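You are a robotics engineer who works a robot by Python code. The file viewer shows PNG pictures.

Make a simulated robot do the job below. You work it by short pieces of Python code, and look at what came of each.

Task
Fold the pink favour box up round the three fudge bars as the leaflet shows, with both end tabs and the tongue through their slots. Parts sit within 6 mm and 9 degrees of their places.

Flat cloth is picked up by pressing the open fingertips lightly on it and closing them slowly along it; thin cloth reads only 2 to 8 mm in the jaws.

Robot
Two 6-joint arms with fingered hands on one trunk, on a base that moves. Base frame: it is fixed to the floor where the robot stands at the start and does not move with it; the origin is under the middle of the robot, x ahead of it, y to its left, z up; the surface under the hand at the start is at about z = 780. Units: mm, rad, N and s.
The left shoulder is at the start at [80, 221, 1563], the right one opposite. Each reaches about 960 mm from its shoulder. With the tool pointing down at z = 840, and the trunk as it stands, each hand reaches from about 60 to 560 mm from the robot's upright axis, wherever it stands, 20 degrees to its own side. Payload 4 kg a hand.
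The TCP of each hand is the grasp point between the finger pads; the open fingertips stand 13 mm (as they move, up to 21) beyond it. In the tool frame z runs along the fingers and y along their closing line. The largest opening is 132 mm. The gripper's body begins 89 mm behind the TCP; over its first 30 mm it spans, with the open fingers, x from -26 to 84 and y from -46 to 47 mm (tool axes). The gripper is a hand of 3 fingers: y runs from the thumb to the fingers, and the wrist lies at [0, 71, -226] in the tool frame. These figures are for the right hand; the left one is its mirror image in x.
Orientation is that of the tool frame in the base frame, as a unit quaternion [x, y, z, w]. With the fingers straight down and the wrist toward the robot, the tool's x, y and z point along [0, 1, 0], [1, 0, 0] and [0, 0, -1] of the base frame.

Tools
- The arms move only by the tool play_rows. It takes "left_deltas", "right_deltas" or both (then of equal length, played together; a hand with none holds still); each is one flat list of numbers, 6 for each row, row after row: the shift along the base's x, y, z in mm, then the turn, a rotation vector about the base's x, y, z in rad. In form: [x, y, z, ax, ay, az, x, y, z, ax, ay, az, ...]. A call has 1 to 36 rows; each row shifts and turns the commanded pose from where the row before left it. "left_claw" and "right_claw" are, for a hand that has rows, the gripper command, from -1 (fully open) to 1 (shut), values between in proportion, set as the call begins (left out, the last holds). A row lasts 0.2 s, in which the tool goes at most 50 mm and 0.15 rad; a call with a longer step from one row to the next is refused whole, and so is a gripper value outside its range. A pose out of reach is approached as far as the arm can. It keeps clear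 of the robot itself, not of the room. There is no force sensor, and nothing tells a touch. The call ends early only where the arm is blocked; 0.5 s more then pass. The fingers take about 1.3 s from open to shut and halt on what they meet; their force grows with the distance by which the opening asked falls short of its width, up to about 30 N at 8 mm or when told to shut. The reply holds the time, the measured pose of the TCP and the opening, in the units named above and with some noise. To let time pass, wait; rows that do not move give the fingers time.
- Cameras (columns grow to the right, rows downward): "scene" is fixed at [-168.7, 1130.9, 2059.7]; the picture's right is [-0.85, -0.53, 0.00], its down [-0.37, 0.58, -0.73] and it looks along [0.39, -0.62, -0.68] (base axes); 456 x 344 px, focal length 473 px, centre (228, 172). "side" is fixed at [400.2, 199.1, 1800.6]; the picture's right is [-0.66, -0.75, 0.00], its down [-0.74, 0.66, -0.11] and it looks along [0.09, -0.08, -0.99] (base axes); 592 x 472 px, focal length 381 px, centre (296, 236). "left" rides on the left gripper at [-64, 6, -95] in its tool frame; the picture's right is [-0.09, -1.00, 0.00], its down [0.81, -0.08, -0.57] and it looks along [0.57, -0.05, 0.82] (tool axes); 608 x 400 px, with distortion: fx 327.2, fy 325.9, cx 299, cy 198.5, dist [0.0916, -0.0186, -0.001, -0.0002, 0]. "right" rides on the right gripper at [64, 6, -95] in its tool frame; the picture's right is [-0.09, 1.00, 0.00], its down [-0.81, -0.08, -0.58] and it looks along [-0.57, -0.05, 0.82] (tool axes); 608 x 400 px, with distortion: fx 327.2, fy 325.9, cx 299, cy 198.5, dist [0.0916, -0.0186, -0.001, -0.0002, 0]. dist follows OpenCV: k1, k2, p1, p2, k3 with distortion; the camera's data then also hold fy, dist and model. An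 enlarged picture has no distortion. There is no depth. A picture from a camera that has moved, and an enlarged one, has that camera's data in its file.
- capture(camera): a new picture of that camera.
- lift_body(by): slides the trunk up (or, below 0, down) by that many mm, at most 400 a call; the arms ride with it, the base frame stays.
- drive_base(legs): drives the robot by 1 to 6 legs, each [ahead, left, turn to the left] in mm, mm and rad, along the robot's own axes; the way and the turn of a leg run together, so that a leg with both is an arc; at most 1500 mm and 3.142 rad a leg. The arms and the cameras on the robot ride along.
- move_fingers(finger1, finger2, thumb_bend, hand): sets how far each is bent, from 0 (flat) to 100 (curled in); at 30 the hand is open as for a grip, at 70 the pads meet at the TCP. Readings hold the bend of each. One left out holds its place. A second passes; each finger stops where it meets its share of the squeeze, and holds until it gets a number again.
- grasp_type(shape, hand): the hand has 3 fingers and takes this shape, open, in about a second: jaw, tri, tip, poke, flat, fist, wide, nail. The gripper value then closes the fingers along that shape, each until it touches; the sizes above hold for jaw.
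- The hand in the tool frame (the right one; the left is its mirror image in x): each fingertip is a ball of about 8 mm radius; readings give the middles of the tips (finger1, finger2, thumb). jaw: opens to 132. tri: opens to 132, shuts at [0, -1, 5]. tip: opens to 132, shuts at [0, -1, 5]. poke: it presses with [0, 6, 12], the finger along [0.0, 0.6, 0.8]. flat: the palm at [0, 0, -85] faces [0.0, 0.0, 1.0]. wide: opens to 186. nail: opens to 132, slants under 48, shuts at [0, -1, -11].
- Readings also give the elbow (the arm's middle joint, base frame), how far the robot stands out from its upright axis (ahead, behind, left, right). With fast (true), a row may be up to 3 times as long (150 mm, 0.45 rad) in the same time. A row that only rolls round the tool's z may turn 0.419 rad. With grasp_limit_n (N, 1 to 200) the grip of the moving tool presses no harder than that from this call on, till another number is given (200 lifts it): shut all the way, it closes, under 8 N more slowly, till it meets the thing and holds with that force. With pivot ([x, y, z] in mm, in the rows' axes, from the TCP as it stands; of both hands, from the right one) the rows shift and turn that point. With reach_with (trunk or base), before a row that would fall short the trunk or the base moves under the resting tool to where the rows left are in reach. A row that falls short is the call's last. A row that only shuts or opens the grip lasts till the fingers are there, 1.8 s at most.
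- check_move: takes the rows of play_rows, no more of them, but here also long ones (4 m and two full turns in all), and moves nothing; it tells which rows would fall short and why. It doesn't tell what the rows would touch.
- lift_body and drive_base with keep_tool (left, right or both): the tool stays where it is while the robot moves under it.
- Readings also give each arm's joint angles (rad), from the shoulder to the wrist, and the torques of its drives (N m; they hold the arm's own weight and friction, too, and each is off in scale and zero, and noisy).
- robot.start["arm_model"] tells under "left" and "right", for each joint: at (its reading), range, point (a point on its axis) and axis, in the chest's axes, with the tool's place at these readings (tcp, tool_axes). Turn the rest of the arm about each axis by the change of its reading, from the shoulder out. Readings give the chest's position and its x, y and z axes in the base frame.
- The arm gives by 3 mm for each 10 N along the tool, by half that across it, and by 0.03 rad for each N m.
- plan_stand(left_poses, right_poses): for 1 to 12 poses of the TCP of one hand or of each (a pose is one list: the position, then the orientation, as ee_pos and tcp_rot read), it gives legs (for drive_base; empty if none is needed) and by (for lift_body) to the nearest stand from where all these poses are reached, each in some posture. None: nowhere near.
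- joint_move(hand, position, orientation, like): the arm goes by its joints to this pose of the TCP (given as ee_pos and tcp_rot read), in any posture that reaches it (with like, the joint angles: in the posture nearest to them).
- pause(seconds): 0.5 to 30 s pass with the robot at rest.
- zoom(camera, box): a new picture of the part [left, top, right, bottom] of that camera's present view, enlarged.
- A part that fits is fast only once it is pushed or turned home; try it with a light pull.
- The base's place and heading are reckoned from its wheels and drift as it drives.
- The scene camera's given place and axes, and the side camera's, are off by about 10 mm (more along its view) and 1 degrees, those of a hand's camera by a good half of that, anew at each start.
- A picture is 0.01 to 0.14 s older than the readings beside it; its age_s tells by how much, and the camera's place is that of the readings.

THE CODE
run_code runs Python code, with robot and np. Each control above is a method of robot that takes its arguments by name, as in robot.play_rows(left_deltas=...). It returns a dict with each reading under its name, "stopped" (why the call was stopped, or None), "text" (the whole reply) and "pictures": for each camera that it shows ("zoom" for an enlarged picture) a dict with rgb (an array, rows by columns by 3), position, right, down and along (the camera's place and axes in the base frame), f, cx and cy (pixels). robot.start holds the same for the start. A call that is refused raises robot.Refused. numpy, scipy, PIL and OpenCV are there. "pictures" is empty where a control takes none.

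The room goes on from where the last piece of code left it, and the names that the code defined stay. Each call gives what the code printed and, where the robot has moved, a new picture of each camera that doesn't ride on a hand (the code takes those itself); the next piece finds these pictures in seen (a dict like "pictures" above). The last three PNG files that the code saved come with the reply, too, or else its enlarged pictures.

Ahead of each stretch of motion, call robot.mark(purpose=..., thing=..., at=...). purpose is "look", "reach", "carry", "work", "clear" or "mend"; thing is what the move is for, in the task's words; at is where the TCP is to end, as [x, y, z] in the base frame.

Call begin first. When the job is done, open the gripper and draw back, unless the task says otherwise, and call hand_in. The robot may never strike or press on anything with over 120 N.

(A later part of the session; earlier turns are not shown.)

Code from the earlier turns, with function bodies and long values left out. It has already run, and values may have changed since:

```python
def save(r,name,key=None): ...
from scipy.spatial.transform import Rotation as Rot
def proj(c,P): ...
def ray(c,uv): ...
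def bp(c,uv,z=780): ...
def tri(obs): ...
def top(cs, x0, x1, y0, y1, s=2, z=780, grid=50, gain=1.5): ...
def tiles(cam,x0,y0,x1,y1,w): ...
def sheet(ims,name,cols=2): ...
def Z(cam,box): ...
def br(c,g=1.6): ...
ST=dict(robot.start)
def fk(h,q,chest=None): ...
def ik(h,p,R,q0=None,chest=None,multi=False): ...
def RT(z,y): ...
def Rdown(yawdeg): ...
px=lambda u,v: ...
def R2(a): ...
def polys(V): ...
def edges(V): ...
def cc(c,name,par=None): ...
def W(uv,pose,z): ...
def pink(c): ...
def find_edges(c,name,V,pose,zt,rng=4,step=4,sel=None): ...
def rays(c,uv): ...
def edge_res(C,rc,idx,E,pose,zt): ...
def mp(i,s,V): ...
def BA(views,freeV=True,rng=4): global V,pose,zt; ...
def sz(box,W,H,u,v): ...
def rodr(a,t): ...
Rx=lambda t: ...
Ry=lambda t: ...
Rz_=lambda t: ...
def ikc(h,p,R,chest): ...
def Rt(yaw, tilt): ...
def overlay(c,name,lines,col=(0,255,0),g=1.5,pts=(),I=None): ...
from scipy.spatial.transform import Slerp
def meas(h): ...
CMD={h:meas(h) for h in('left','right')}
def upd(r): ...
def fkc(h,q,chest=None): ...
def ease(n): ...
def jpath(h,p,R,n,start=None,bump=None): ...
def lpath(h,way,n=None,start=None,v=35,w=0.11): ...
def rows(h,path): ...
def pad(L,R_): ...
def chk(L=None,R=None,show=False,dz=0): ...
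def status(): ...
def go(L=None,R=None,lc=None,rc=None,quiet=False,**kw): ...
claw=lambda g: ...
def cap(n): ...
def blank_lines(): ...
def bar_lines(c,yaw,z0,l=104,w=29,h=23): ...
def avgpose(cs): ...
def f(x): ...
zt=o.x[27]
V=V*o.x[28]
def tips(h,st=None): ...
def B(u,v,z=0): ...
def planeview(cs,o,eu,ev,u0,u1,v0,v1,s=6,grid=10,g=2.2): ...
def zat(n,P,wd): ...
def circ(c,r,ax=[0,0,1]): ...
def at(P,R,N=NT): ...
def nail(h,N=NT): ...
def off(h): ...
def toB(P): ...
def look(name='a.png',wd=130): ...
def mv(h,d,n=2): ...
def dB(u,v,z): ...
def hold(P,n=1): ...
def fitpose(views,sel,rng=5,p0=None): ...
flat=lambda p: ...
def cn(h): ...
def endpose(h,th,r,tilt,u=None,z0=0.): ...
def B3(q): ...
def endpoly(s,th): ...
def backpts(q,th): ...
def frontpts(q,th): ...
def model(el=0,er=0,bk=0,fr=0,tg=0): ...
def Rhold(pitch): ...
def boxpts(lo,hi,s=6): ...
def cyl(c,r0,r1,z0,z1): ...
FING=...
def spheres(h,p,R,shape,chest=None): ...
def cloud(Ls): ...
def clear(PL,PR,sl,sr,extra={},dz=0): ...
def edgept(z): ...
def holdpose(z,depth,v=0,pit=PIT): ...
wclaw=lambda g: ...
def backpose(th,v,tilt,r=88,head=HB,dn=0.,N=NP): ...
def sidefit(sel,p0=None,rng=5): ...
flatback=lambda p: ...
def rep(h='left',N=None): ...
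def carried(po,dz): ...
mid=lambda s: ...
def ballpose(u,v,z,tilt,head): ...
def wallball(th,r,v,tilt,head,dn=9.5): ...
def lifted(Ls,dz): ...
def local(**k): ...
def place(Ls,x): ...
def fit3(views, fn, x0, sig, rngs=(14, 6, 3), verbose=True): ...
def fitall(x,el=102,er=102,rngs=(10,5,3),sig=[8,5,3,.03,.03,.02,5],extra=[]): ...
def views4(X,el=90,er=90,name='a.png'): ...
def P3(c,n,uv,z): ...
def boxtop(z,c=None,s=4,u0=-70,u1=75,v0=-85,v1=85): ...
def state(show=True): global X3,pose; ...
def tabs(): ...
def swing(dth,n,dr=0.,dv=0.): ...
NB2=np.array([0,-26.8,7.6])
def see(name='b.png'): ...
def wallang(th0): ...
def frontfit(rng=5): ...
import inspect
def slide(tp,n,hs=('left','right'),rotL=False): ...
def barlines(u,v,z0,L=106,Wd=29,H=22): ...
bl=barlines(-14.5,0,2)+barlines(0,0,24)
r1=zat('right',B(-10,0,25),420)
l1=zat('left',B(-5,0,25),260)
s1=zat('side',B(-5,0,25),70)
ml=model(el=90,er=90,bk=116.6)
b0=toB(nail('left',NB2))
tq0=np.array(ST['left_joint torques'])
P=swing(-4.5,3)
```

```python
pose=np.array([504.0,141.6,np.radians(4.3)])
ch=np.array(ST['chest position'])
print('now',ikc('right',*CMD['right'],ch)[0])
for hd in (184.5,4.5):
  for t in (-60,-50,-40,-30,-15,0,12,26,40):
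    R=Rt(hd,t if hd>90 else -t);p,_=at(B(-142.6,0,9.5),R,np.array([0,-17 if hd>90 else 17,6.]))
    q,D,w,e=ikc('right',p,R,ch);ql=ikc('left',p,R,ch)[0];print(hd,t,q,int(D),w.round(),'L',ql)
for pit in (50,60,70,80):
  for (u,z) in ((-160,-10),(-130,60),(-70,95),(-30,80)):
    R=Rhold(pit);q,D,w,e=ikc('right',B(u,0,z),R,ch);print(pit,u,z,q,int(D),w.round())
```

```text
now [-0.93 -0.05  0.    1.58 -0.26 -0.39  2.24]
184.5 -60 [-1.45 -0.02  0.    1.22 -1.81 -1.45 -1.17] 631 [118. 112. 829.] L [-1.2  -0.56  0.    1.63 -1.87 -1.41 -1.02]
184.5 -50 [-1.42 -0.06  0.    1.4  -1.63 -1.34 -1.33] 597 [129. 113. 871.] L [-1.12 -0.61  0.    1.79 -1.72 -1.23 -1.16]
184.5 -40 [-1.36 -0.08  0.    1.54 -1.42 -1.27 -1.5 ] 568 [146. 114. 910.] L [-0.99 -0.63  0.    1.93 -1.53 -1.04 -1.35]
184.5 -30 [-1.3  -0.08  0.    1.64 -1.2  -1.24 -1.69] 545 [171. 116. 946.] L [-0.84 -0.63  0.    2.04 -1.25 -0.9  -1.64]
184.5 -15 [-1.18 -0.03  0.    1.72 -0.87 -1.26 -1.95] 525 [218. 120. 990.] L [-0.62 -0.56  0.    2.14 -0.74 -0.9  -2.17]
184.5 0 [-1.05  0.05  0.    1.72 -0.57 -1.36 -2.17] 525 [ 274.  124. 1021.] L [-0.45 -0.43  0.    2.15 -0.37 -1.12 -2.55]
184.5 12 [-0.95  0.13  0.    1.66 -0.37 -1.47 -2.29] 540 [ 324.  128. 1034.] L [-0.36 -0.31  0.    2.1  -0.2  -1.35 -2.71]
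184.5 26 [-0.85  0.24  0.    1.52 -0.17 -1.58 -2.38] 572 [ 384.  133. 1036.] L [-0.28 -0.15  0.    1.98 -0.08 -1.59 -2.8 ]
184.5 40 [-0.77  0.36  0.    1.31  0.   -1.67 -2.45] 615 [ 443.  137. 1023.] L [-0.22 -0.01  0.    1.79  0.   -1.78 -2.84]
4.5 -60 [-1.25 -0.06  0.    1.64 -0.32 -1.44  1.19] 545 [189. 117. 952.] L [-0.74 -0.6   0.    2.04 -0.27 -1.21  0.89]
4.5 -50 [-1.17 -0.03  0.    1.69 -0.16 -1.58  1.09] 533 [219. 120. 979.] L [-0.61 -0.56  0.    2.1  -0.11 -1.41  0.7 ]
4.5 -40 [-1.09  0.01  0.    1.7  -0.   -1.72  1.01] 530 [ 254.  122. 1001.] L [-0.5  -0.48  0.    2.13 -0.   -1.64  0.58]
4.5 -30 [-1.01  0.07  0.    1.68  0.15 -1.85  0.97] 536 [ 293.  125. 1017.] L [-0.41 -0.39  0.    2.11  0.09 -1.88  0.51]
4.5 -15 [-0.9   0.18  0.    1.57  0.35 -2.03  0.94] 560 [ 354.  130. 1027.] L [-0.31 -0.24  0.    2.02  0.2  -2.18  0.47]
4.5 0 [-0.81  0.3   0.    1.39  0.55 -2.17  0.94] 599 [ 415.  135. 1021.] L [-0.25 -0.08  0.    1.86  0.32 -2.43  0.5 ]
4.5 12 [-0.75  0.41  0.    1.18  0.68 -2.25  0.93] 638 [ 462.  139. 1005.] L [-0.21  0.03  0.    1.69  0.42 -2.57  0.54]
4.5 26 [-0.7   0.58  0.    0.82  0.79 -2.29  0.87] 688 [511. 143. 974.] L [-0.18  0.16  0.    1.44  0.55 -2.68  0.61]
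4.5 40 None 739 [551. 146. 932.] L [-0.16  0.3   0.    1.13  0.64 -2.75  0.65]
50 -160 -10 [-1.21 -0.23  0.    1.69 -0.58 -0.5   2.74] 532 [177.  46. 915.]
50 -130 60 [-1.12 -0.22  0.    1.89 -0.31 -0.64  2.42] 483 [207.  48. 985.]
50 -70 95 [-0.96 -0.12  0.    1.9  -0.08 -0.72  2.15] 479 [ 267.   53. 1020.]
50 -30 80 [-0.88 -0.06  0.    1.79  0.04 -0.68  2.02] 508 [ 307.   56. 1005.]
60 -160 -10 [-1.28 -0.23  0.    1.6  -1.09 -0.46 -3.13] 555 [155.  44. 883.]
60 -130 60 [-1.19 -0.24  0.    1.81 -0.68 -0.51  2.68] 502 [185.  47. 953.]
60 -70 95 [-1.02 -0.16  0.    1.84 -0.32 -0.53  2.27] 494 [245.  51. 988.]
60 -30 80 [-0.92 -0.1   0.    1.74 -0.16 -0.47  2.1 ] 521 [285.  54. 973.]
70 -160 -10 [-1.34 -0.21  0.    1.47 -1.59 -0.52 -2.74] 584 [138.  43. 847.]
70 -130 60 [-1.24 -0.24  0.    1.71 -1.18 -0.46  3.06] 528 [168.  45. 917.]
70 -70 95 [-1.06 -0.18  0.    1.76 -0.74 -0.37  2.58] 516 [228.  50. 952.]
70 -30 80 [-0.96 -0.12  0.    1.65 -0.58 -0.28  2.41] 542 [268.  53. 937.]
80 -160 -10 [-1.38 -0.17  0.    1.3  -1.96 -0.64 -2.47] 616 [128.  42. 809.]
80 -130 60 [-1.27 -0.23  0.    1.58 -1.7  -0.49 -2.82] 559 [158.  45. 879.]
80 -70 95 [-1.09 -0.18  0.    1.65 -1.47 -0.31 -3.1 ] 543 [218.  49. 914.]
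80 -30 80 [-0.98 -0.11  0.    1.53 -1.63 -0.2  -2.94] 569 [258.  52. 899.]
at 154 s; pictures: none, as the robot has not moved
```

```python
print(NB2)
FING['ptr']=([(24,-100),(28,-41),(-4,-34),(-22,-44)],[(-24,-100),(-55,-46),(-41,-13),(-26.5,8)])
FING['shut']=([(28,-98),(45,-41),(25,-13),(8,5)],[(-28,-98),(-45,-41),(-26,-13),(-9,4)])
c=cap('left');pL,RL=meas('left')
f,t=FING['ptr']
pts=[(pL+RL@np.array([0,y,z]),r) for (y,z),r in zip(t,[12,11.5,9.5,8])]+[(pL+RL@np.array([-12,y,z]),r) for (y,z),r in zip(f,[12,11.5,9.5,8])]
s=zat('side',pL,70)
sheet([overlay(c,'left',[],pts=pts,g=2),overlay(s,'side',[],pts=pts,g=2)],'a.png')
NF=np.array([12,8,5.])
for hd in (-60,-85,-100,-120,-140,-160):
  for t in (0,15,25,35):
    R=Rt(hd,t);p,_=at(B(-138,55,9.5),R,NB2);C,r,nm,q,D=spheres('left',p,R,'ptr',ch)
    best=1e9
    for pp in (B(-172,0,-9),B(-158,0,17)):
        pr,Rr=at(pp,Rhold(58),NF);C2,r2,nm2,_,_=spheres('right',pr,Rr,'shut',ch)
        d=np.linalg.norm(C[:,None]-C2[None],axis=2)-r[:,None]-r2[None];j=np.unravel_index(d.argmin(),d.shape)
        if d[j]<best: best=d[j];who=nm[j[0]]+'/'+nm2[j[1]]
    print(hd,t,q,int(D),round(best),who)
```

```text
[  0.  -26.8   7.6]
-60 0 [-0.34 -0.07  0.    1.85 -0.57 -2.27 -0.97] 492 -6 cam/cam
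-60 15 [-0.21 -0.18  0.    2.01 -0.37 -2.1  -0.99] 448 -11 cam/cam
-60 25 [-0.09 -0.26  0.    2.08 -0.23 -1.97 -1.03] 428 1 cam/cam
-60 35 [ 0.05 -0.32  0.    2.12 -0.08 -1.84 -1.11] 417 17 cam/cam
-85 0 [-0.42 -0.15  0.    1.94 -0.69 -2.06 -1.31] 469 -16 cam/cam
-85 15 [-0.23 -0.22  0.    2.04 -0.44 -1.94 -1.39] 439 12 cam/cam
-85 25 [-0.08 -0.24  0.    2.07 -0.27 -1.87 -1.47] 430 28 thumb/thumb
-85 35 [ 0.07 -0.26  0.    2.07 -0.09 -1.81 -1.57] 432 28 thumb/thumb
-100 0 [-0.45 -0.22  0.    1.99 -0.71 -1.91 -1.49] 453 1 cam/cam
-100 15 [-0.24 -0.24  0.    2.06 -0.45 -1.83 -1.62] 433 28 thumb/thumb
-100 25 [-0.08 -0.24  0.    2.07 -0.27 -1.8  -1.73] 432 28 thumb/thumb
-100 35 [ 0.06 -0.22  0.    2.04 -0.09 -1.8  -1.83] 441 28 thumb/thumb
-120 0 [-0.46 -0.31  0.    2.07 -0.7  -1.68 -1.74] 432 12 palm/cam
-120 15 [-0.23 -0.27  0.    2.09 -0.42 -1.68 -1.94] 426 28 thumb/thumb
-120 25 [-0.09 -0.23  0.    2.06 -0.24 -1.72 -2.06] 434 27 thumb/thumb
-120 35 [ 0.04 -0.17  0.    2.   -0.08 -1.77 -2.15] 453 27 thumb/thumb
-140 0 [-0.43 -0.4   0.    2.14 -0.63 -1.42 -2.02] 413 8 palm/cam
-140 15 [-0.21 -0.3   0.    2.11 -0.34 -1.54 -2.27] 419 25 fing/thumb
-140 25 [-0.09 -0.22  0.    2.05 -0.19 -1.65 -2.38] 436 27 thumb/thumb
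-140 35 [ 0.   -0.14  0.    1.96 -0.06 -1.76 -2.46] 463 27 thumb/thumb
-160 0 [-0.34 -0.48  0.    2.18 -0.46 -1.17 -2.39] 398 6 fing/thumb
-160 15 [-0.18 -0.32  0.    2.13 -0.22 -1.43 -2.62] 414 23 fing/thumb
-160 25 [-0.1  -0.21  0.    2.05 -0.11 -1.6  -2.71] 438 28 thumb/thumb
-160 35 [-0.05 -0.11  0.    1.94 -0.03 -1.74 -2.75] 470 27 thumb/thumb
at 154 s; pictures: a.png
```

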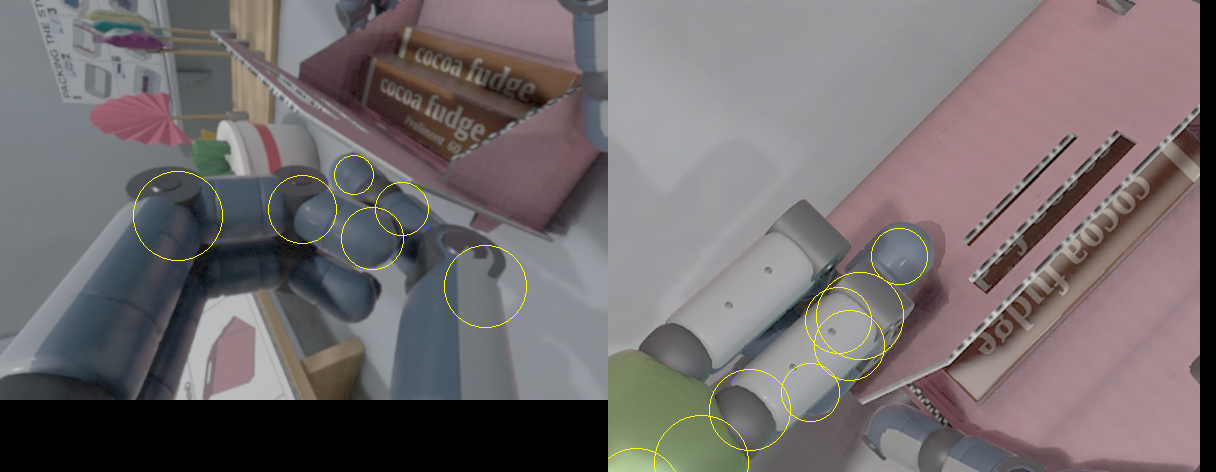

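```python
p,R=CMD['right']
PR=[CMD['right']]*2+lpath('right',[(p+dB(-70,0,18),R)],n=4)
robot.mark(purpose='clear',thing='ends of the favour box',at=[float(x) for x in PR[-1][0]])
go(R=PR,rc=wclaw(165))
X=wallang(116.5);pf=frontfit()
print(toB(nail('left',NB2)))
see('a.png')
```

```text
left [511.4 176.7 918.5] err [-1.37  1.6  -1.  ] [0.27 0.08 0.17] gap 38.4 q [ 0.3   0.17  0.    1.75  0.45 -1.97 -1.62]
right [410.3 138.7 831.2] err [-0.55  0.32 -1.22] [ 0.06  0.1  -0.  ] gap 165.5 q [-1.11 -0.18  0.    1.75 -0.56 -0.5   2.57]
t 156.6 chest [1.9, 0.6, 1363.7] stopped None
n 257 med 0.28
[504.16 141.78] 4.05 114.86
fit [502.69 142.59] 4.28 n 75 rms 0.95
[  9.94  39.25 111.25]
at 157 s; pictures: scene, side, a.png
```

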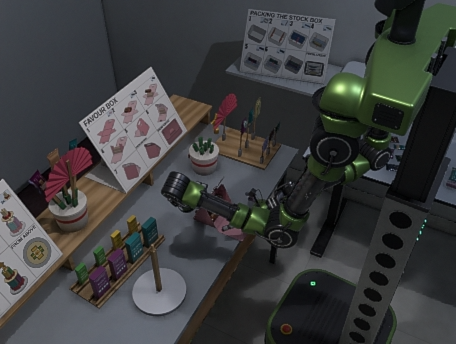

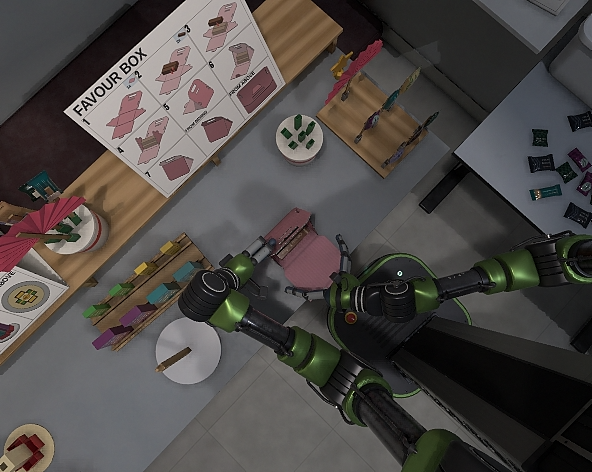

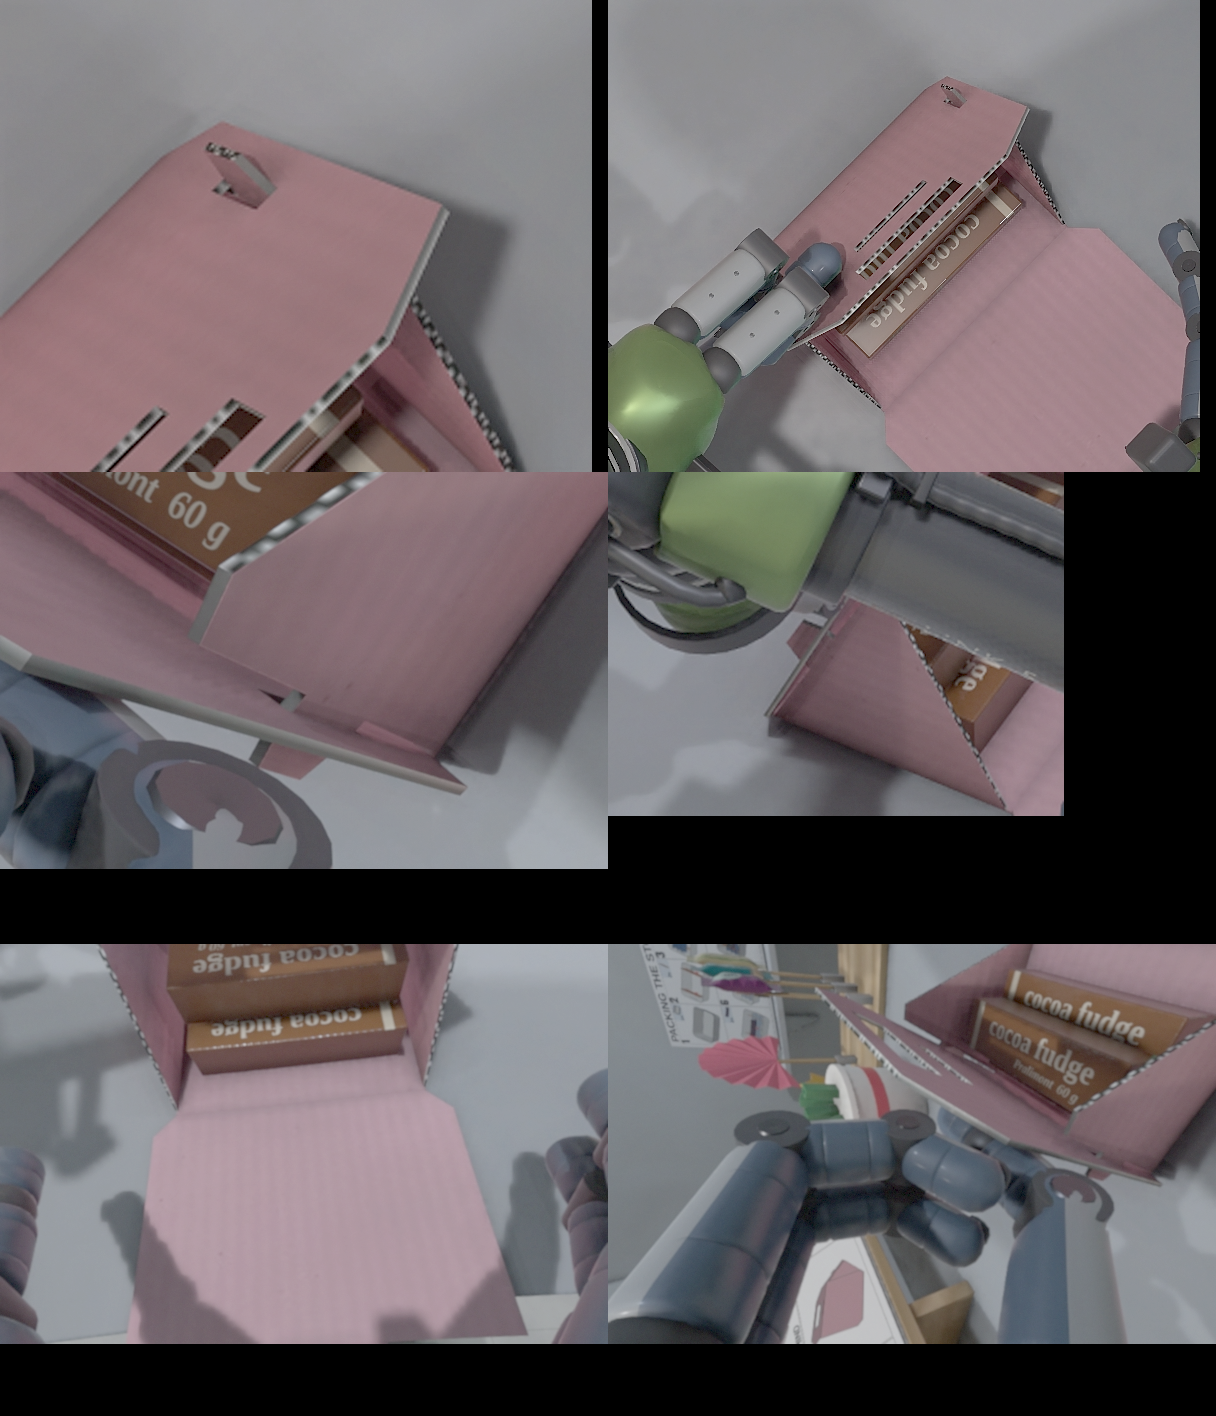

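```python
bl=nail('left',NB2)
ims=[zat('left',bl,110),zat('side',bl,30),zat('side',B(25,-64,50),25),zat('left',B(25,64,50),110)]
sheet([overlay(ims[0],'left',model(el=87,er=87,bk=114.9),pts=[(bl,8)],g=2.2),br(ims[1],2),br(ims[2],2),br(ims[3],2.2),br(ims[0],2.2),br(zat('side',B(-165,0,0),40),2)],'a.png')
X=wallang(115)
print(ST['left_fingertips'])
```

```text
n 259 med 0.35
[504.16 141.79] 4.04 114.87
[[-11.9, -21.5, -44.4], [12.4, -21.7, -44.4], [-0.3, -27.0, 7.6]]
at 157 s; pictures: a.png
```

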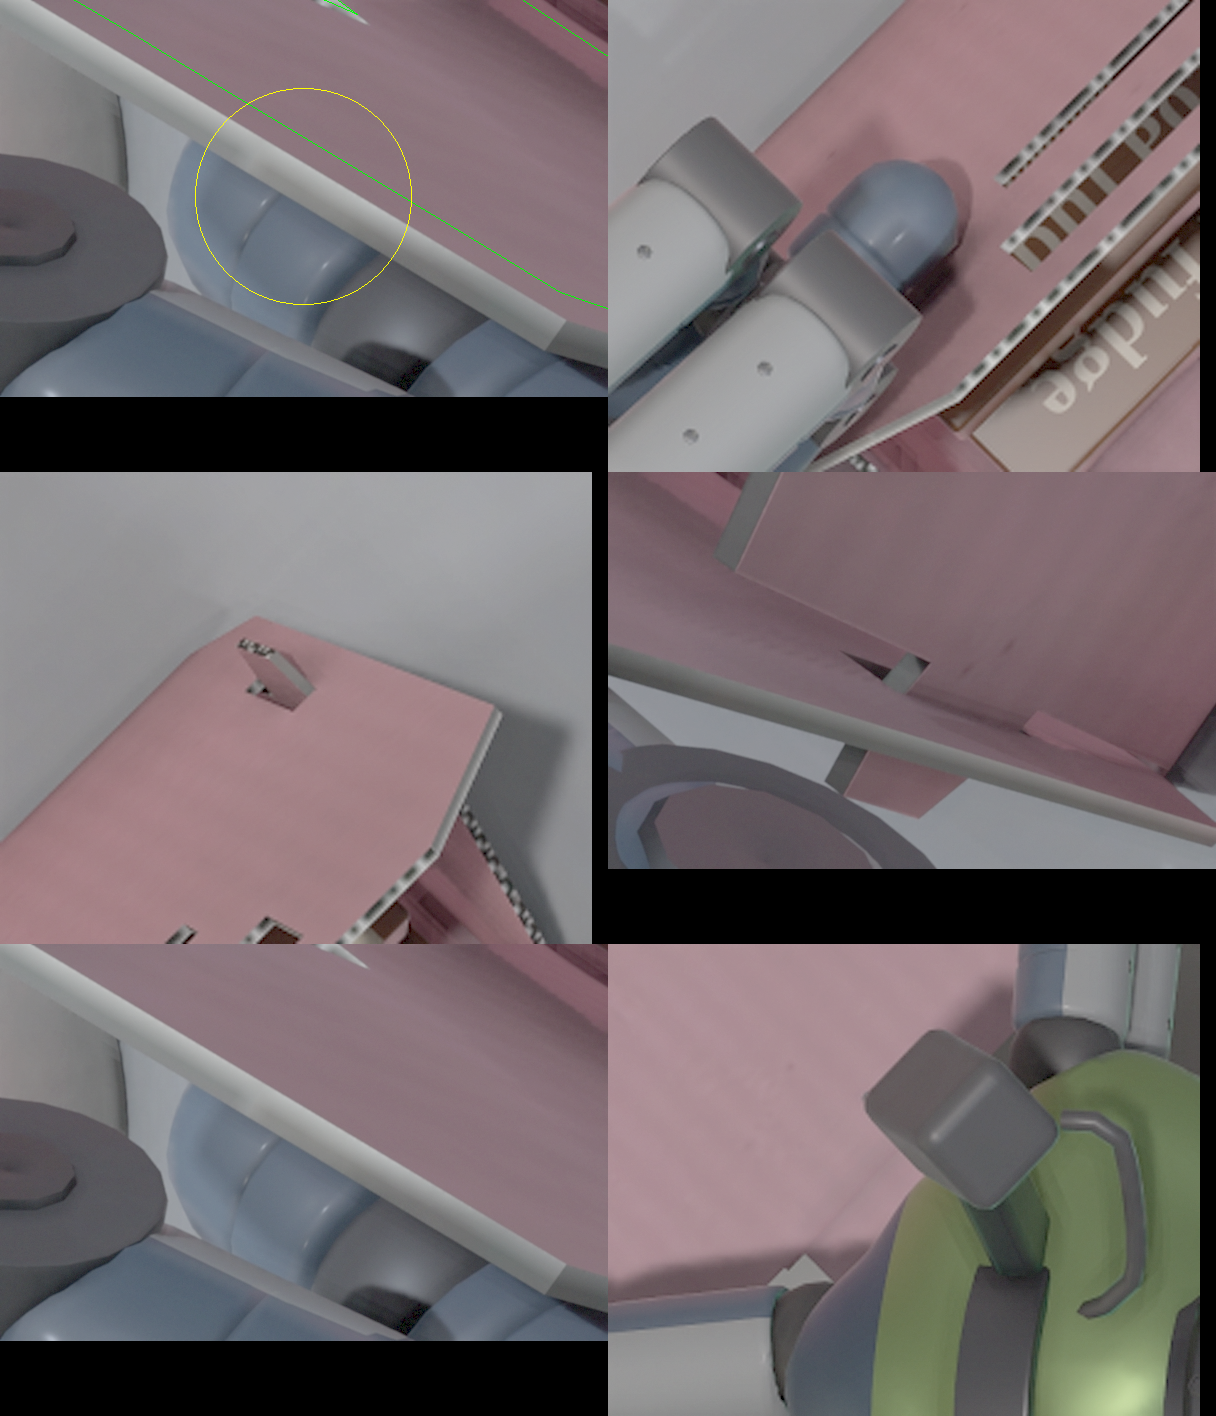

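```python
pose=np.array([503.5,142.1,np.radians(4.2)])
UC=-158.6
def S2(s,z,v=0): return B(UC+s,v,z)
def grid(us,vs,z): return np.array([B(u,v,z) for u in us for v in vs])
tablec=np.array([[356-0.081*(y-145)+dx,y,zt-dz] for y in np.arange(-100,400,4) for dx,dz in [(d,0) for d in np.arange(0,120,4)]+[(0,d) for d in np.arange(4,45,4)]])
def frontc(th): return B3(frontpts(np.array([[u,v] for u in np.arange(-158.6,-48,3) for v in np.arange(-76,77,4)]),th))
tonguec=grid(np.arange(-180.6,-158,2),np.arange(-20,21,4),1)
backc=B3(backpts(np.array([[u,v] for u in np.arange(50,211,4) for v in np.arange(-76,77,4)]),115))
FING['g56']=([(24,-100),(53,-45),(41,-12),(36,8)],[(-24,-100),(-53,-45),(-41,-12),(-36,8)])
FING['bend']=([(24,-100),(53,-45),(41,-12),(36,8)],[(-24,-100),(-39,-40),(-9,-17),(11,-7.5)])
NFm=np.array([0,36,8.])
hd=np.degrees(pose[2])
Rend=Rt(hd,88);pend=at(S2(-24,14.5),Rend,NFm)[0]
p,R=CMD['right']
sl=Slerp([0,1],Rot.from_matrix([R,Rend]))
PR=lpath('right',[(B(-165,0,50),sl(.3).as_matrix()),(B(-205,0,20),sl(.68).as_matrix()),(pend,Rend)],n=17)
chk(R=PR,show=True)
ex=dict(tab=tablec,fw=frontc(0),tg=tonguec,bk=backc)
clear(None,PR[:5],'ptr','wide',ex);clear(None,PR[5:],'ptr','g56',ex);clear(None,PR[-1:],'ptr','bend',ex)
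for t in (88,70,50,30,24,22,20,18):
    for s in (18,30):
        pp,RR=at(S2(s,9.75),Rt(hd,t),NFm);print(t,s,ikc('right',pp,RR,ch)[:2])
```

```text
right 17 max step 14.6 0.128 D 623
  qmin [-1.55 -0.2   0.    1.27 -0.89 -1.26  1.76] qmax [-1.12 -0.04  0.    1.77 -0.56 -0.53  2.54]
    [403. 137. 832.] [ 0.85  0.02 -0.52] [-1.12 -0.17  0.    1.75 -0.56 -0.53  2.54] [214.  62. 952.]
    [378. 134. 832.] [ 0.88 -0.01 -0.48] [-1.2  -0.19  0.    1.77 -0.62 -0.64  2.5 ] [187.  66. 953.]
    [350. 131. 831.] [ 0.9  -0.03 -0.42] [-1.31 -0.2   0.    1.77 -0.67 -0.79  2.41] [155.  74. 952.]
    [326. 129. 827.] [ 0.94 -0.05 -0.35] [-1.41 -0.19  0.    1.74 -0.71 -0.94  2.29] [127.  83. 945.]
    [307. 128. 814.] [ 0.96 -0.05 -0.26] [-1.49 -0.16  0.    1.66 -0.75 -1.08  2.17] [101.  93. 926.]
    [299. 127. 799.] [ 0.98 -0.03 -0.18] [-1.54 -0.13  0.    1.56 -0.78 -1.17  2.04] [ 88. 102. 901.]
    [301. 127. 783.] [ 0.99  0.01 -0.11] [-1.55 -0.09  0.    1.45 -0.82 -1.23  1.91] [ 84. 107. 876.]
    [306. 128. 768.] [ 1.    0.05 -0.06] [-1.54 -0.06  0.    1.34 -0.86 -1.25  1.82] [ 86. 110. 853.]
    [312. 128. 759.] [ 1.    0.07 -0.03] [-1.53 -0.04  0.    1.27 -0.89 -1.26  1.76] [ 90. 112. 837.]
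every row is in reach
right fingertips at the last pose, as now bent (base frame): [[308.0, 140.0, 848.0], [309.0, 116.0, 847.0], [301.0, 127.0, 665.0]]
{'l-bk': (2, 4, 'thumb'), 'r-tab': (23, 3, 'thumb'), 'r-fw': (23, 4, 'thumb'), 'r-table': (11, 4, 'thumb')}
  left min [  0.29   0.18   0.     1.73   0.45  -1.97  -1.62 524.35] max [  0.29   0.18   0.     1.73   0.45  -1.97  -1.62 524.35]
  right min [ -1.31  -0.2    0.     1.75  -0.67  -0.79   2.41 512.26] max [ -1.12  -0.17   0.     1.77  -0.56  -0.53   2.54 517.83]
{'l-bk': (2, 11, 'thumb'), 'r-tab': (25, 0, 'thumb'), 'r-fw': (19, 1, 'thumb'), 'r-tg': (5, 11, 'fing'), 'r-table': (-84, 11, 'thumb')}
  left min [  0.29   0.18   0.     1.73   0.45  -1.97  -1.62 524.35] max [  0.29   0.18   0.     1.73   0.45  -1.97  -1.62 524.35]
  right min [ -1.55  -0.2    0.     1.27  -0.89  -1.26   1.76 515.32] max [ -1.36  -0.04   0.     1.76  -0.69  -0.87   2.35 623.29]
{'l-bk': (2, 0, 'thumb'), 'r-tab': (30, 0, 'fing'), 'r-fw': (19, 0, 'fing'), 'r-tg': (5, 0, 'fing'), 'r-table': (-70, 0, 'thumb')}
  left min [  0.29   0.18   0.     1.73   0.45  -1.97  -1.62 524.35] max [  0.29   0.18   0.     1.73   0.45  -1.97  -1.62 524.35]
  right min [ -1.53  -0.04   0.     1.27  -0.89  -1.26   1.76 623.29] max [ -1.53  -0.04   0.     1.27  -0.89  -1.26   1.76 623.29]
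88 18 (array([-1.41, -0.01,  0.  ,  1.22, -0.91, -1.16,  1.7 ]), np.float64(631.2365283302734))
88 30 (array([-1.37, -0.  ,  0.  ,  1.21, -0.91, -1.13,  1.68]), np.float64(632.865884116198))
70 18 (array([-1.34, -0.06,  0.  ,  1.5 , -0.52, -1.3 ,  1.37]), np.float64(577.7436313425856))
70 30 (array([-1.31, -0.05,  0.  ,  1.48, -0.51, -1.28,  1.34]), np.float64(580.0326928356923))
50 18 (array([-1.21, -0.04,  0.  ,  1.66, -0.16, -1.54,  1.13]), np.float64(540.2222242521686))
50 30 (array([-1.18, -0.03,  0.  ,  1.65, -0.16, -1.54,  1.1 ]), np.float64(543.7962661799453))
30 18 (array([-1.05,  0.05,  0.  ,  1.68,  0.15, -1.83,  1.  ]), np.float64(534.9499934386725))
30 30 (array([-1.02,  0.07,  0.  ,  1.66,  0.15, -1.83,  0.98]), np.float64(540.1142031477129))
24 18 (array([-1.  ,  0.09,  0.  ,  1.66,  0.24, -1.91,  0.99]), np.float64(540.1538225078543))
24 30 (array([-0.98,  0.11,  0.  ,  1.64,  0.23, -1.91,  0.96]), np.float64(545.7842702576919))
22 18 (array([-0.98,  0.1 ,  0.  ,  1.65,  0.26, -1.94,  0.98]), np.float64(542.556557602198))
22 30 (array([-0.96,  0.12,  0.  ,  1.63,  0.26, -1.94,  0.96]), np.float64(548.3369694204255))
20 18 (array([-0.97,  0.12,  0.  ,  1.64,  0.29, -1.96,  0.98]), np.float64(545.28200503983))
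20 30 (array([-0.95,  0.14,  0.  ,  1.61,  0.29, -1.96,  0.96]), np.float64(551.2090281352537))
18 18 (array([-0.95,  0.13,  0.  ,  1.63,  0.32, -1.99,  0.98]), np.float64(548.3220588577688))
18 30 (array([-0.93,  0.15,  0.  ,  1.6 ,  0.32, -1.99,  0.95]), np.float64(554.3920130791936))
at 157 s; pictures: scene, side
```

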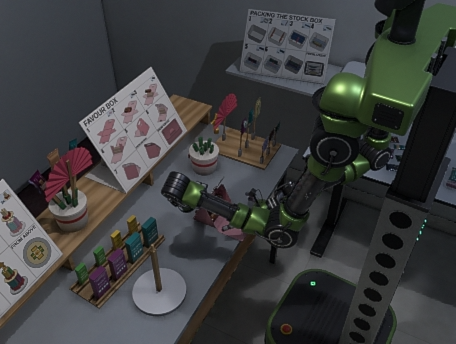

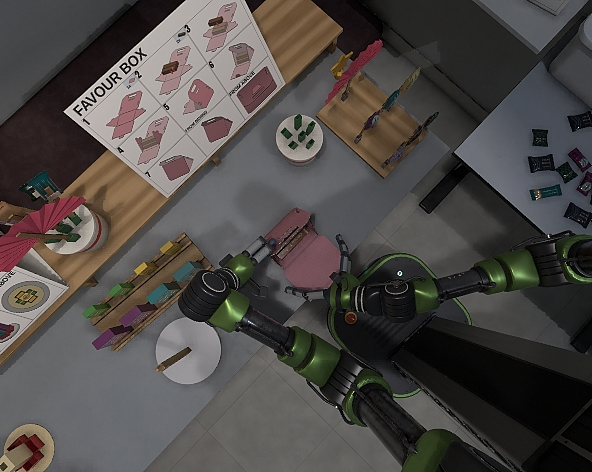

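```python
PR=lpath('right',[(B(-165,0,50),sl(.3).as_matrix()),(B(-205,0,22),sl(.68).as_matrix()),(at(S2(-27,17),Rend,NFm)[0],Rend)],n=16)
PL=swing(1.6,16)
robot.mark(purpose='reach',thing='tongue of the favour box',at=[float(x) for x in PR[-1][0]])
go(PL,PR,rc=wclaw(56))
print(ST['right_bend'],ST['right_fingertips'],[toB(t)-[UC,0,0] for t in tips('right')])
X=wallang(115.5)
c=cap('right');ml=model(el=87,er=87,bk=X[3])
sheet([overlay(c,'right',ml,g=2),overlay(zat('right',S2(-5,0),220),'right',ml,g=2),overlay(zat('side',S2(0,0),60),'side',ml,g=2),overlay(zat('scene',S2(0,0),60),'scene',ml,g=2)],'a.png')
```

```text
left [509.6 177.2 916.5] err [-0.09  2.32 -1.91] [0.27 0.08 0.17] gap 38.4 q [ 0.3   0.16  0.    1.75  0.45 -1.97 -1.62]
right [308.8 128.6 758.4] err [-0.37  0.77 -2.71] [-0.16  0.06  0.04] gap 55.9 q [-1.56 -0.04  0.    1.27 -0.88 -1.28  1.77]
t 160.2 chest [1.7, 0.9, 1363.7] stopped None
[53.0, 53.0, 53.0] [[12.1, 36.0, 4.5], [-12.1, 35.9, 4.8], [-0.1, -37.0, 3.4]] [array([-30.78,  13.  ,  14.37]), array([-30.46, -11.2 ,  14.33]), array([-34.5 ,   0.6 , -58.51])]
n 288 med 0.34
[502.91 141.44] 3.88 116.16
at 160 s; pictures: scene, side, a.png
```

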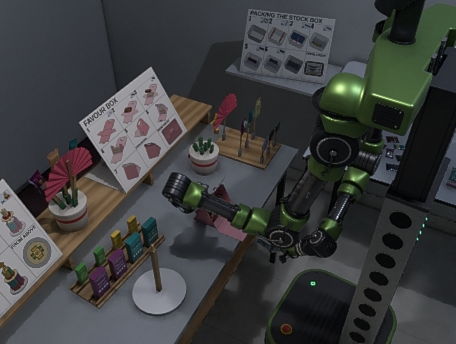

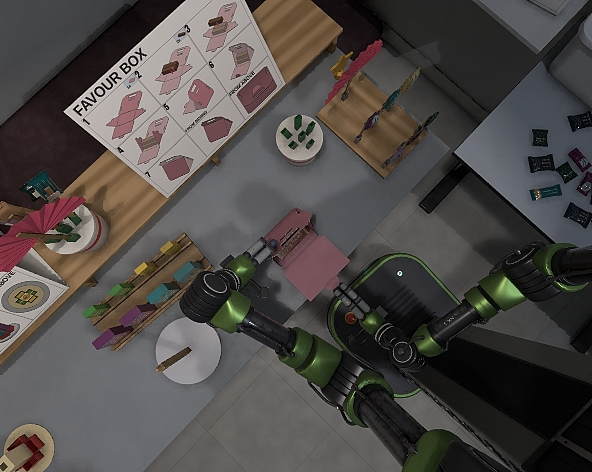

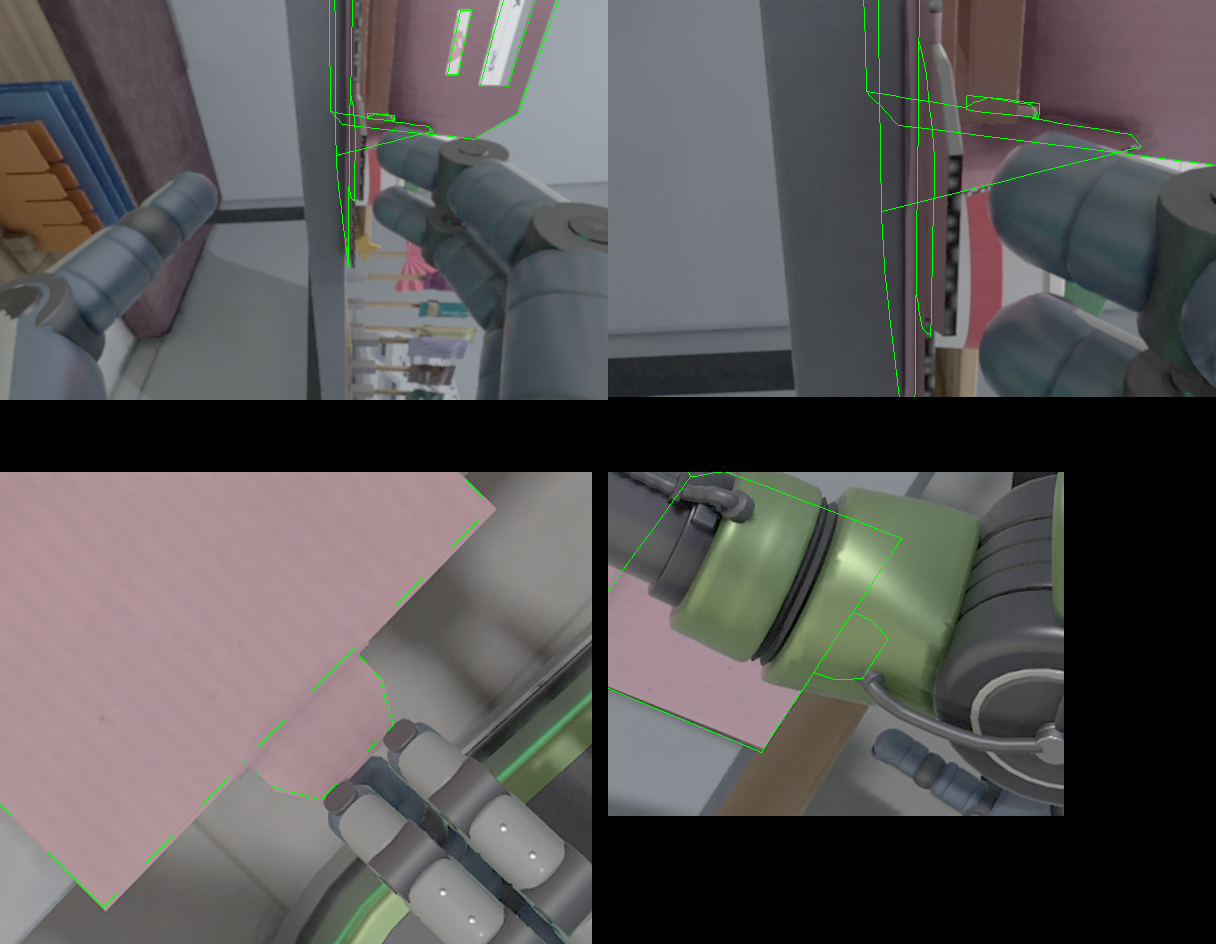

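```python
robot.mark(purpose='reach',thing='tongue of the favour box',at=[float(x) for x in CMD['right'][0]])
r=upd(robot.move_fingers(thumb_bend=80,hand='right'));print(r['stopped'])
status();print(ST['right_bend'],ST['right_fingertips'],[toB(t)-[UC,0,0] for t in tips('right')])
c=cap('right');ml=model(el=87,er=87,bk=116);pts=[(t,8) for t in tips('right')]
sheet([overlay(c,'right',ml,g=2,pts=pts),overlay(zat('right',S2(-20,0),220),'right',ml,g=2,pts=pts),overlay(zat('side',S2(-10,0),45),'side',ml,g=2,pts=pts),overlay(zat('scene',S2(-20,0),40),'scene',ml,g=2,pts=pts)],'a.png')
```

```text
None
left [509.5 177.2 916.5] err [-0.19  2.32 -1.91] [0.27 0.08 0.17] gap 38.4 q [ 0.3   0.16  0.    1.75  0.45 -1.97 -1.62]
right [308.8 128.5 758.2] err [-0.37  0.67 -2.91] [-0.05  0.18  0.04] gap 26.3 q [-1.56 -0.04  0.    1.27 -0.88 -1.28  1.77]
t 161.6 chest [1.7, 1.0, 1363.7] stopped None
[53.0, 53.0, 79.0] [[12.1, 36.0, 4.5], [-12.1, 35.9, 4.8], [0.1, -2.6, -0.9]] [array([-30.72,  12.82,  14.19]), array([-30.4 , -11.38,  14.09]), array([-37.57,   0.79, -24.17])]
at 162 s; pictures: scene, side, a.png
```

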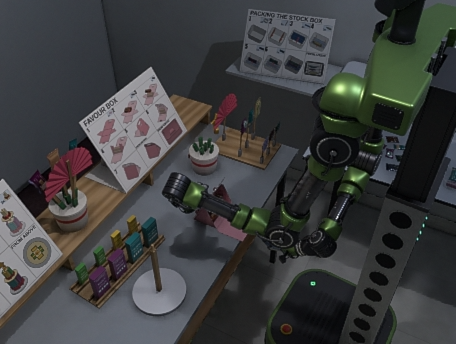

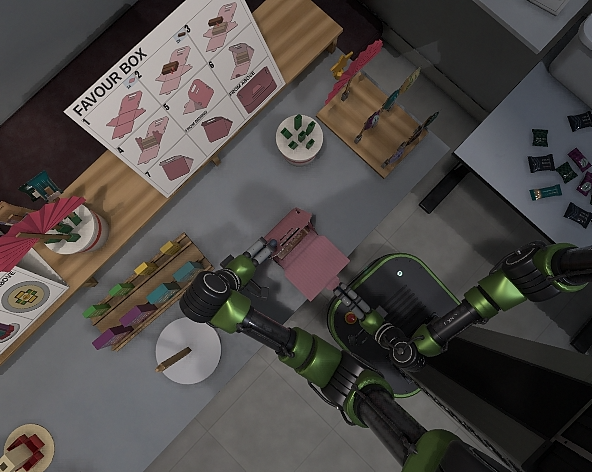

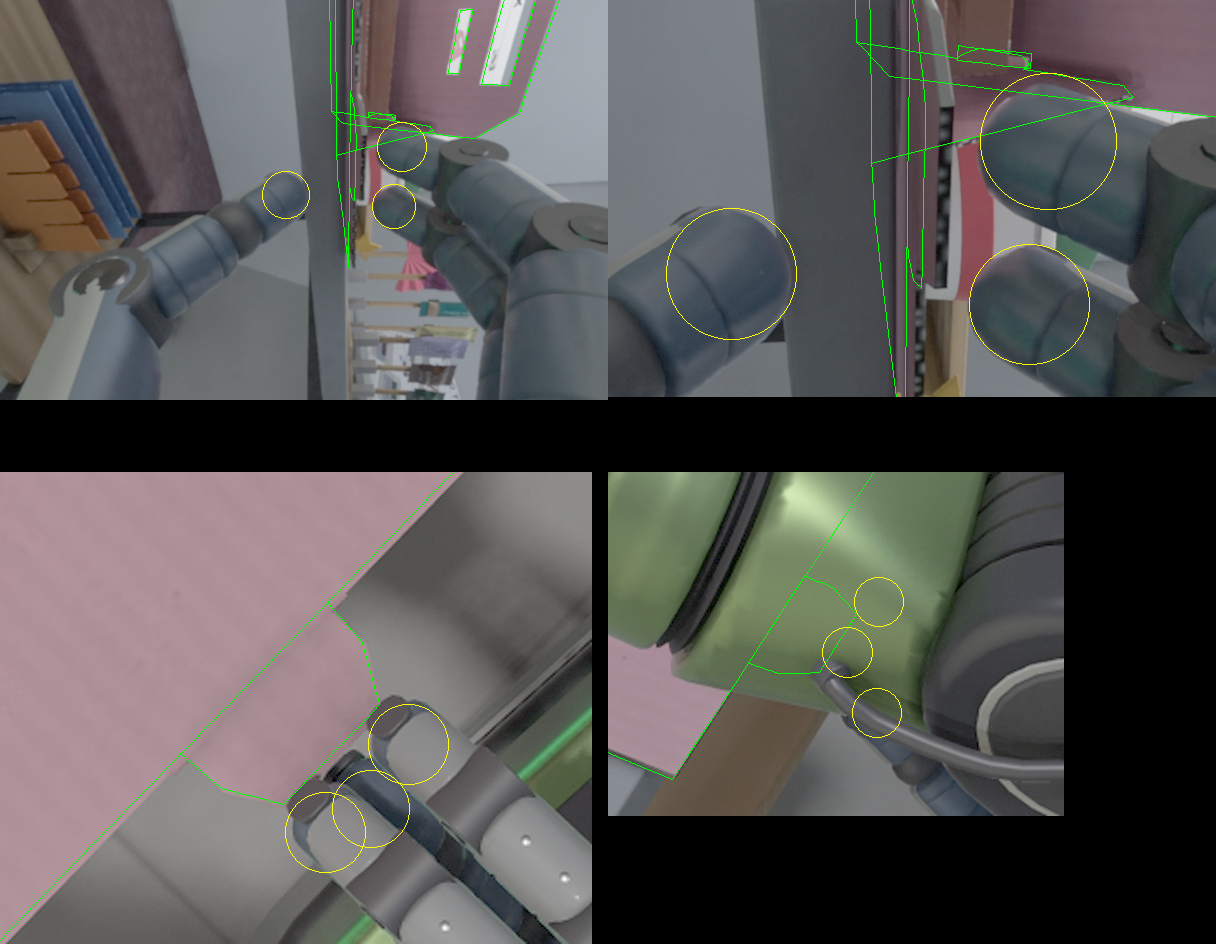

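```python
r=upd(robot.move_fingers(thumb_bend=98,hand='right'));print(r['stopped'])
print(ST['right_bend'],ST['right_fingertips'],[toB(t)-[UC,0,0] for t in tips('right')])
c=cap('right');pts=[(t,8) for t in tips('right')]
sheet([overlay(c,'right',ml,g=2,pts=pts),overlay(zat('right',S2(-25,0),260),'right',ml,g=2,pts=pts)],'a.png')
```

```text
None
[53.0, 53.0, 97.0] [[12.1, 36.0, 4.5], [-12.1, 35.9, 4.8], [-0.2, 25.1, -22.7]] [array([-30.79,  12.9 ,  14.17]), array([-30.47, -11.3 ,  14.13]), array([-58.35,   0.55,   4.29])]
at 163 s; pictures: scene, side, a.png
```

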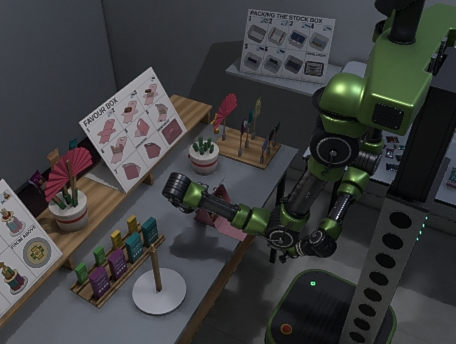

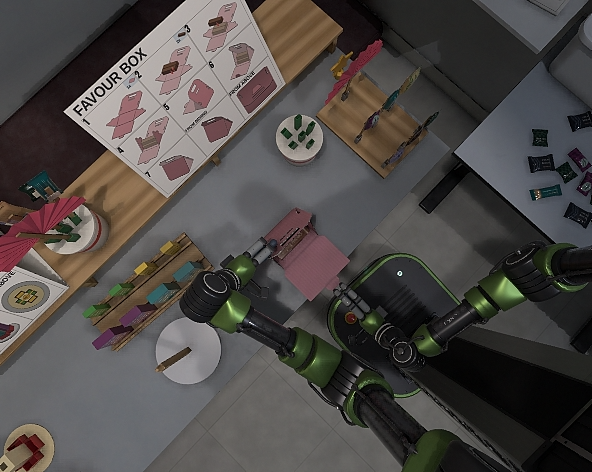

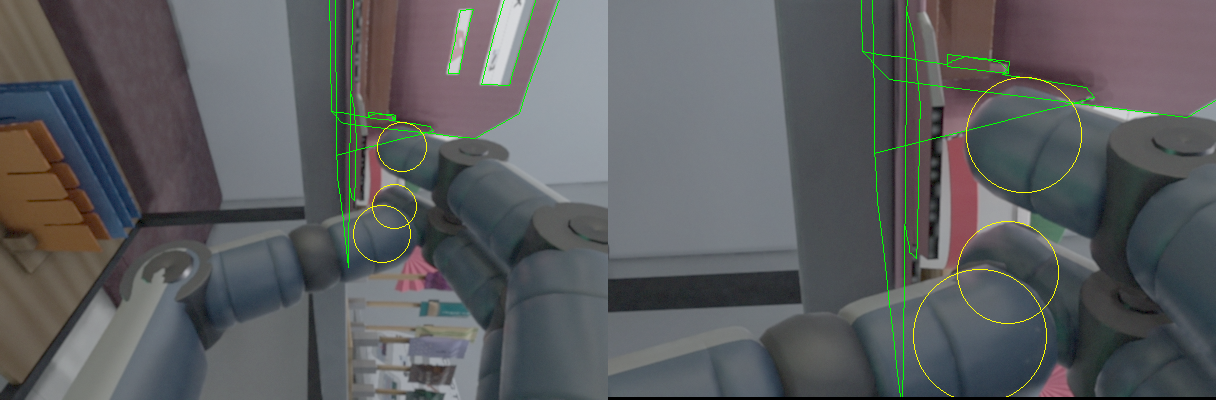

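```python
r=upd(robot.move_fingers(thumb_bend=87,hand='right'));print(r['stopped'])
print(ST['right_bend'],ST['right_fingertips'],[toB(t)-[UC,0,0] for t in tips('right')])
c=cap('right');pts=[(t,8) for t in tips('right')];z1=zat('right',S2(-15,0,5),170);z2=zat('side',S2(-10,0),45)
sheet([overlay(c,'right',ml,g=2,pts=pts),overlay(z1,'right',[],g=2.5,pts=pts),br(z1,2.5),overlay(z2,'side',[],g=2,pts=pts)],'a.png')
Rz1,Sz2=z1,z2
```

```text
None
[53.0, 53.0, 87.0] [[12.1, 36.0, 4.5], [-12.1, 35.9, 4.8], [0.2, 14.4, -10.7]] [array([-30.69,  12.88,  14.16]), array([-30.42, -11.32,  14.11]), array([-46.72,   0.95,  -6.81])]
at 164 s; pictures: scene, side, a.png
```

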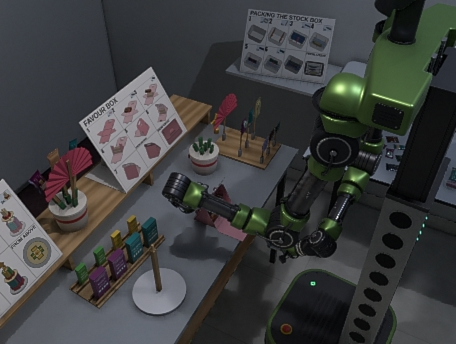

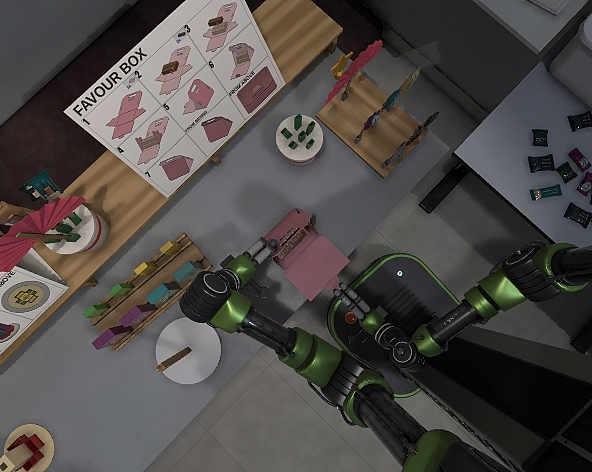

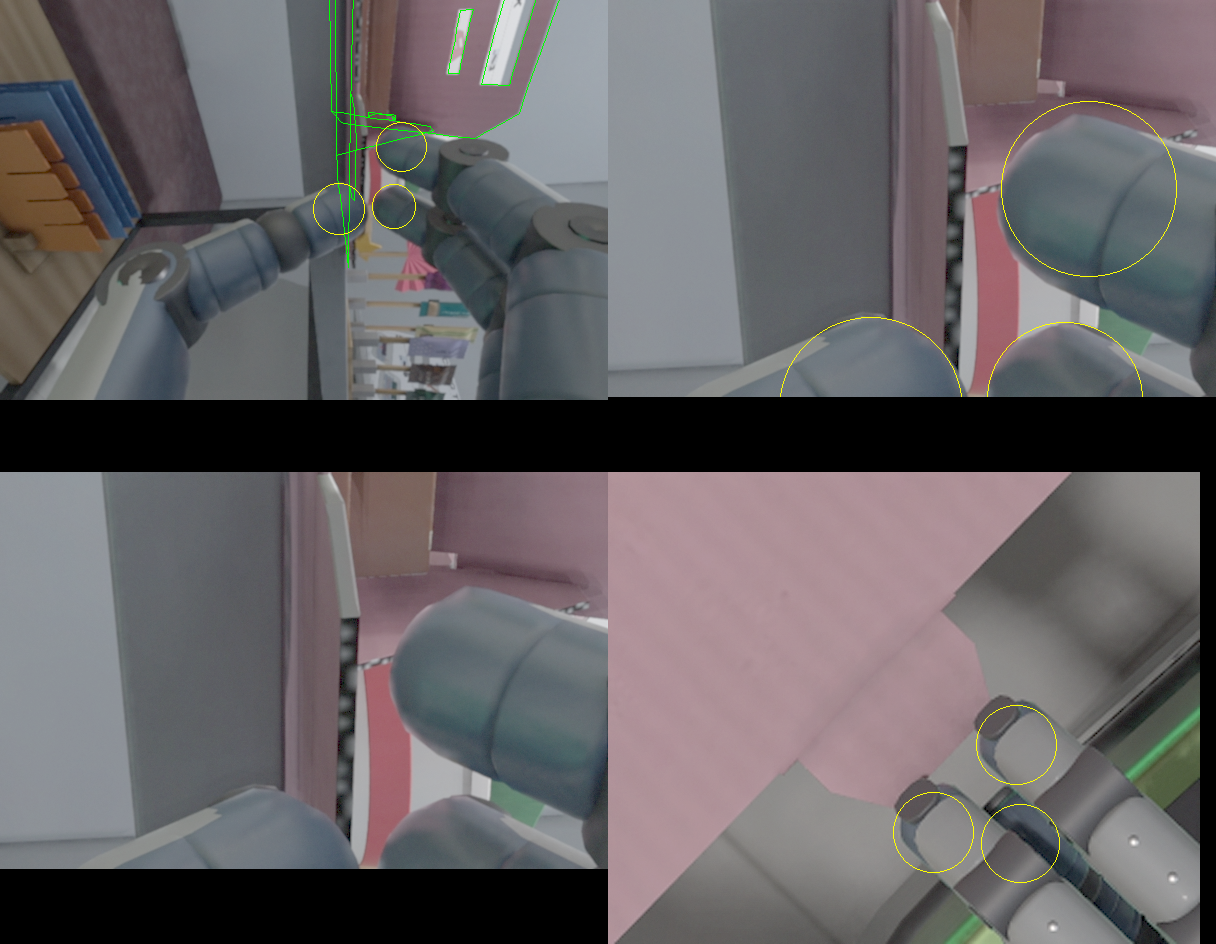

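```python
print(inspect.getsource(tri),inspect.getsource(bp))
Ca,Cb=cc(Rz1,'right'),cc(Sz2,'side')
try:
    P=tri([(Ca,(349,146)),(Cb,(287,334))]);print(P)
    P=P[0] if isinstance(P,tuple) else P
    print(toB(P)-[UC,0,0])
except Exception as e: print(e)
for z in (2,3.5):
    print(z,[ (toB(bp(Cb,uv,zt+z))-[UC,0,0]).round(1) for uv in ((287,334),(379,223),(193,288),(335,138))])
# tip corner from the hand camera alone, on the plane v=14
d=ray(Ca,(349,146));d=d[-1] if isinstance(d,tuple) else d
o=toB(Ca['position']);dd=toB(Ca['position']+d)-o
for v in (13,14,15): print(v,(o+dd*(v-o[1])/dd[1]-[UC,0,0]).round(1))
```

```text
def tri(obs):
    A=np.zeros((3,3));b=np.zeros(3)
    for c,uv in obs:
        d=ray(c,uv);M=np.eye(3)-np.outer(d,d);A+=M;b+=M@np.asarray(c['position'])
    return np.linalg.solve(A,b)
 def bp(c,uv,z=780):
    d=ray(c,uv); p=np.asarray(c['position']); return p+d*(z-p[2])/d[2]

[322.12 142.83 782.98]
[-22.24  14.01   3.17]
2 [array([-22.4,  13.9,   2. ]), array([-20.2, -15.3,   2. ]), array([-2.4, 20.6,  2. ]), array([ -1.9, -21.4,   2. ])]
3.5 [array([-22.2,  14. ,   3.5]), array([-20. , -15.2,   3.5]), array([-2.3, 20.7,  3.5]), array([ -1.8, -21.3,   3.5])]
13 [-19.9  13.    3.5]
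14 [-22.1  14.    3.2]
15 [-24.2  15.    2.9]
at 164 s; pictures: none, as the robot has not moved
```

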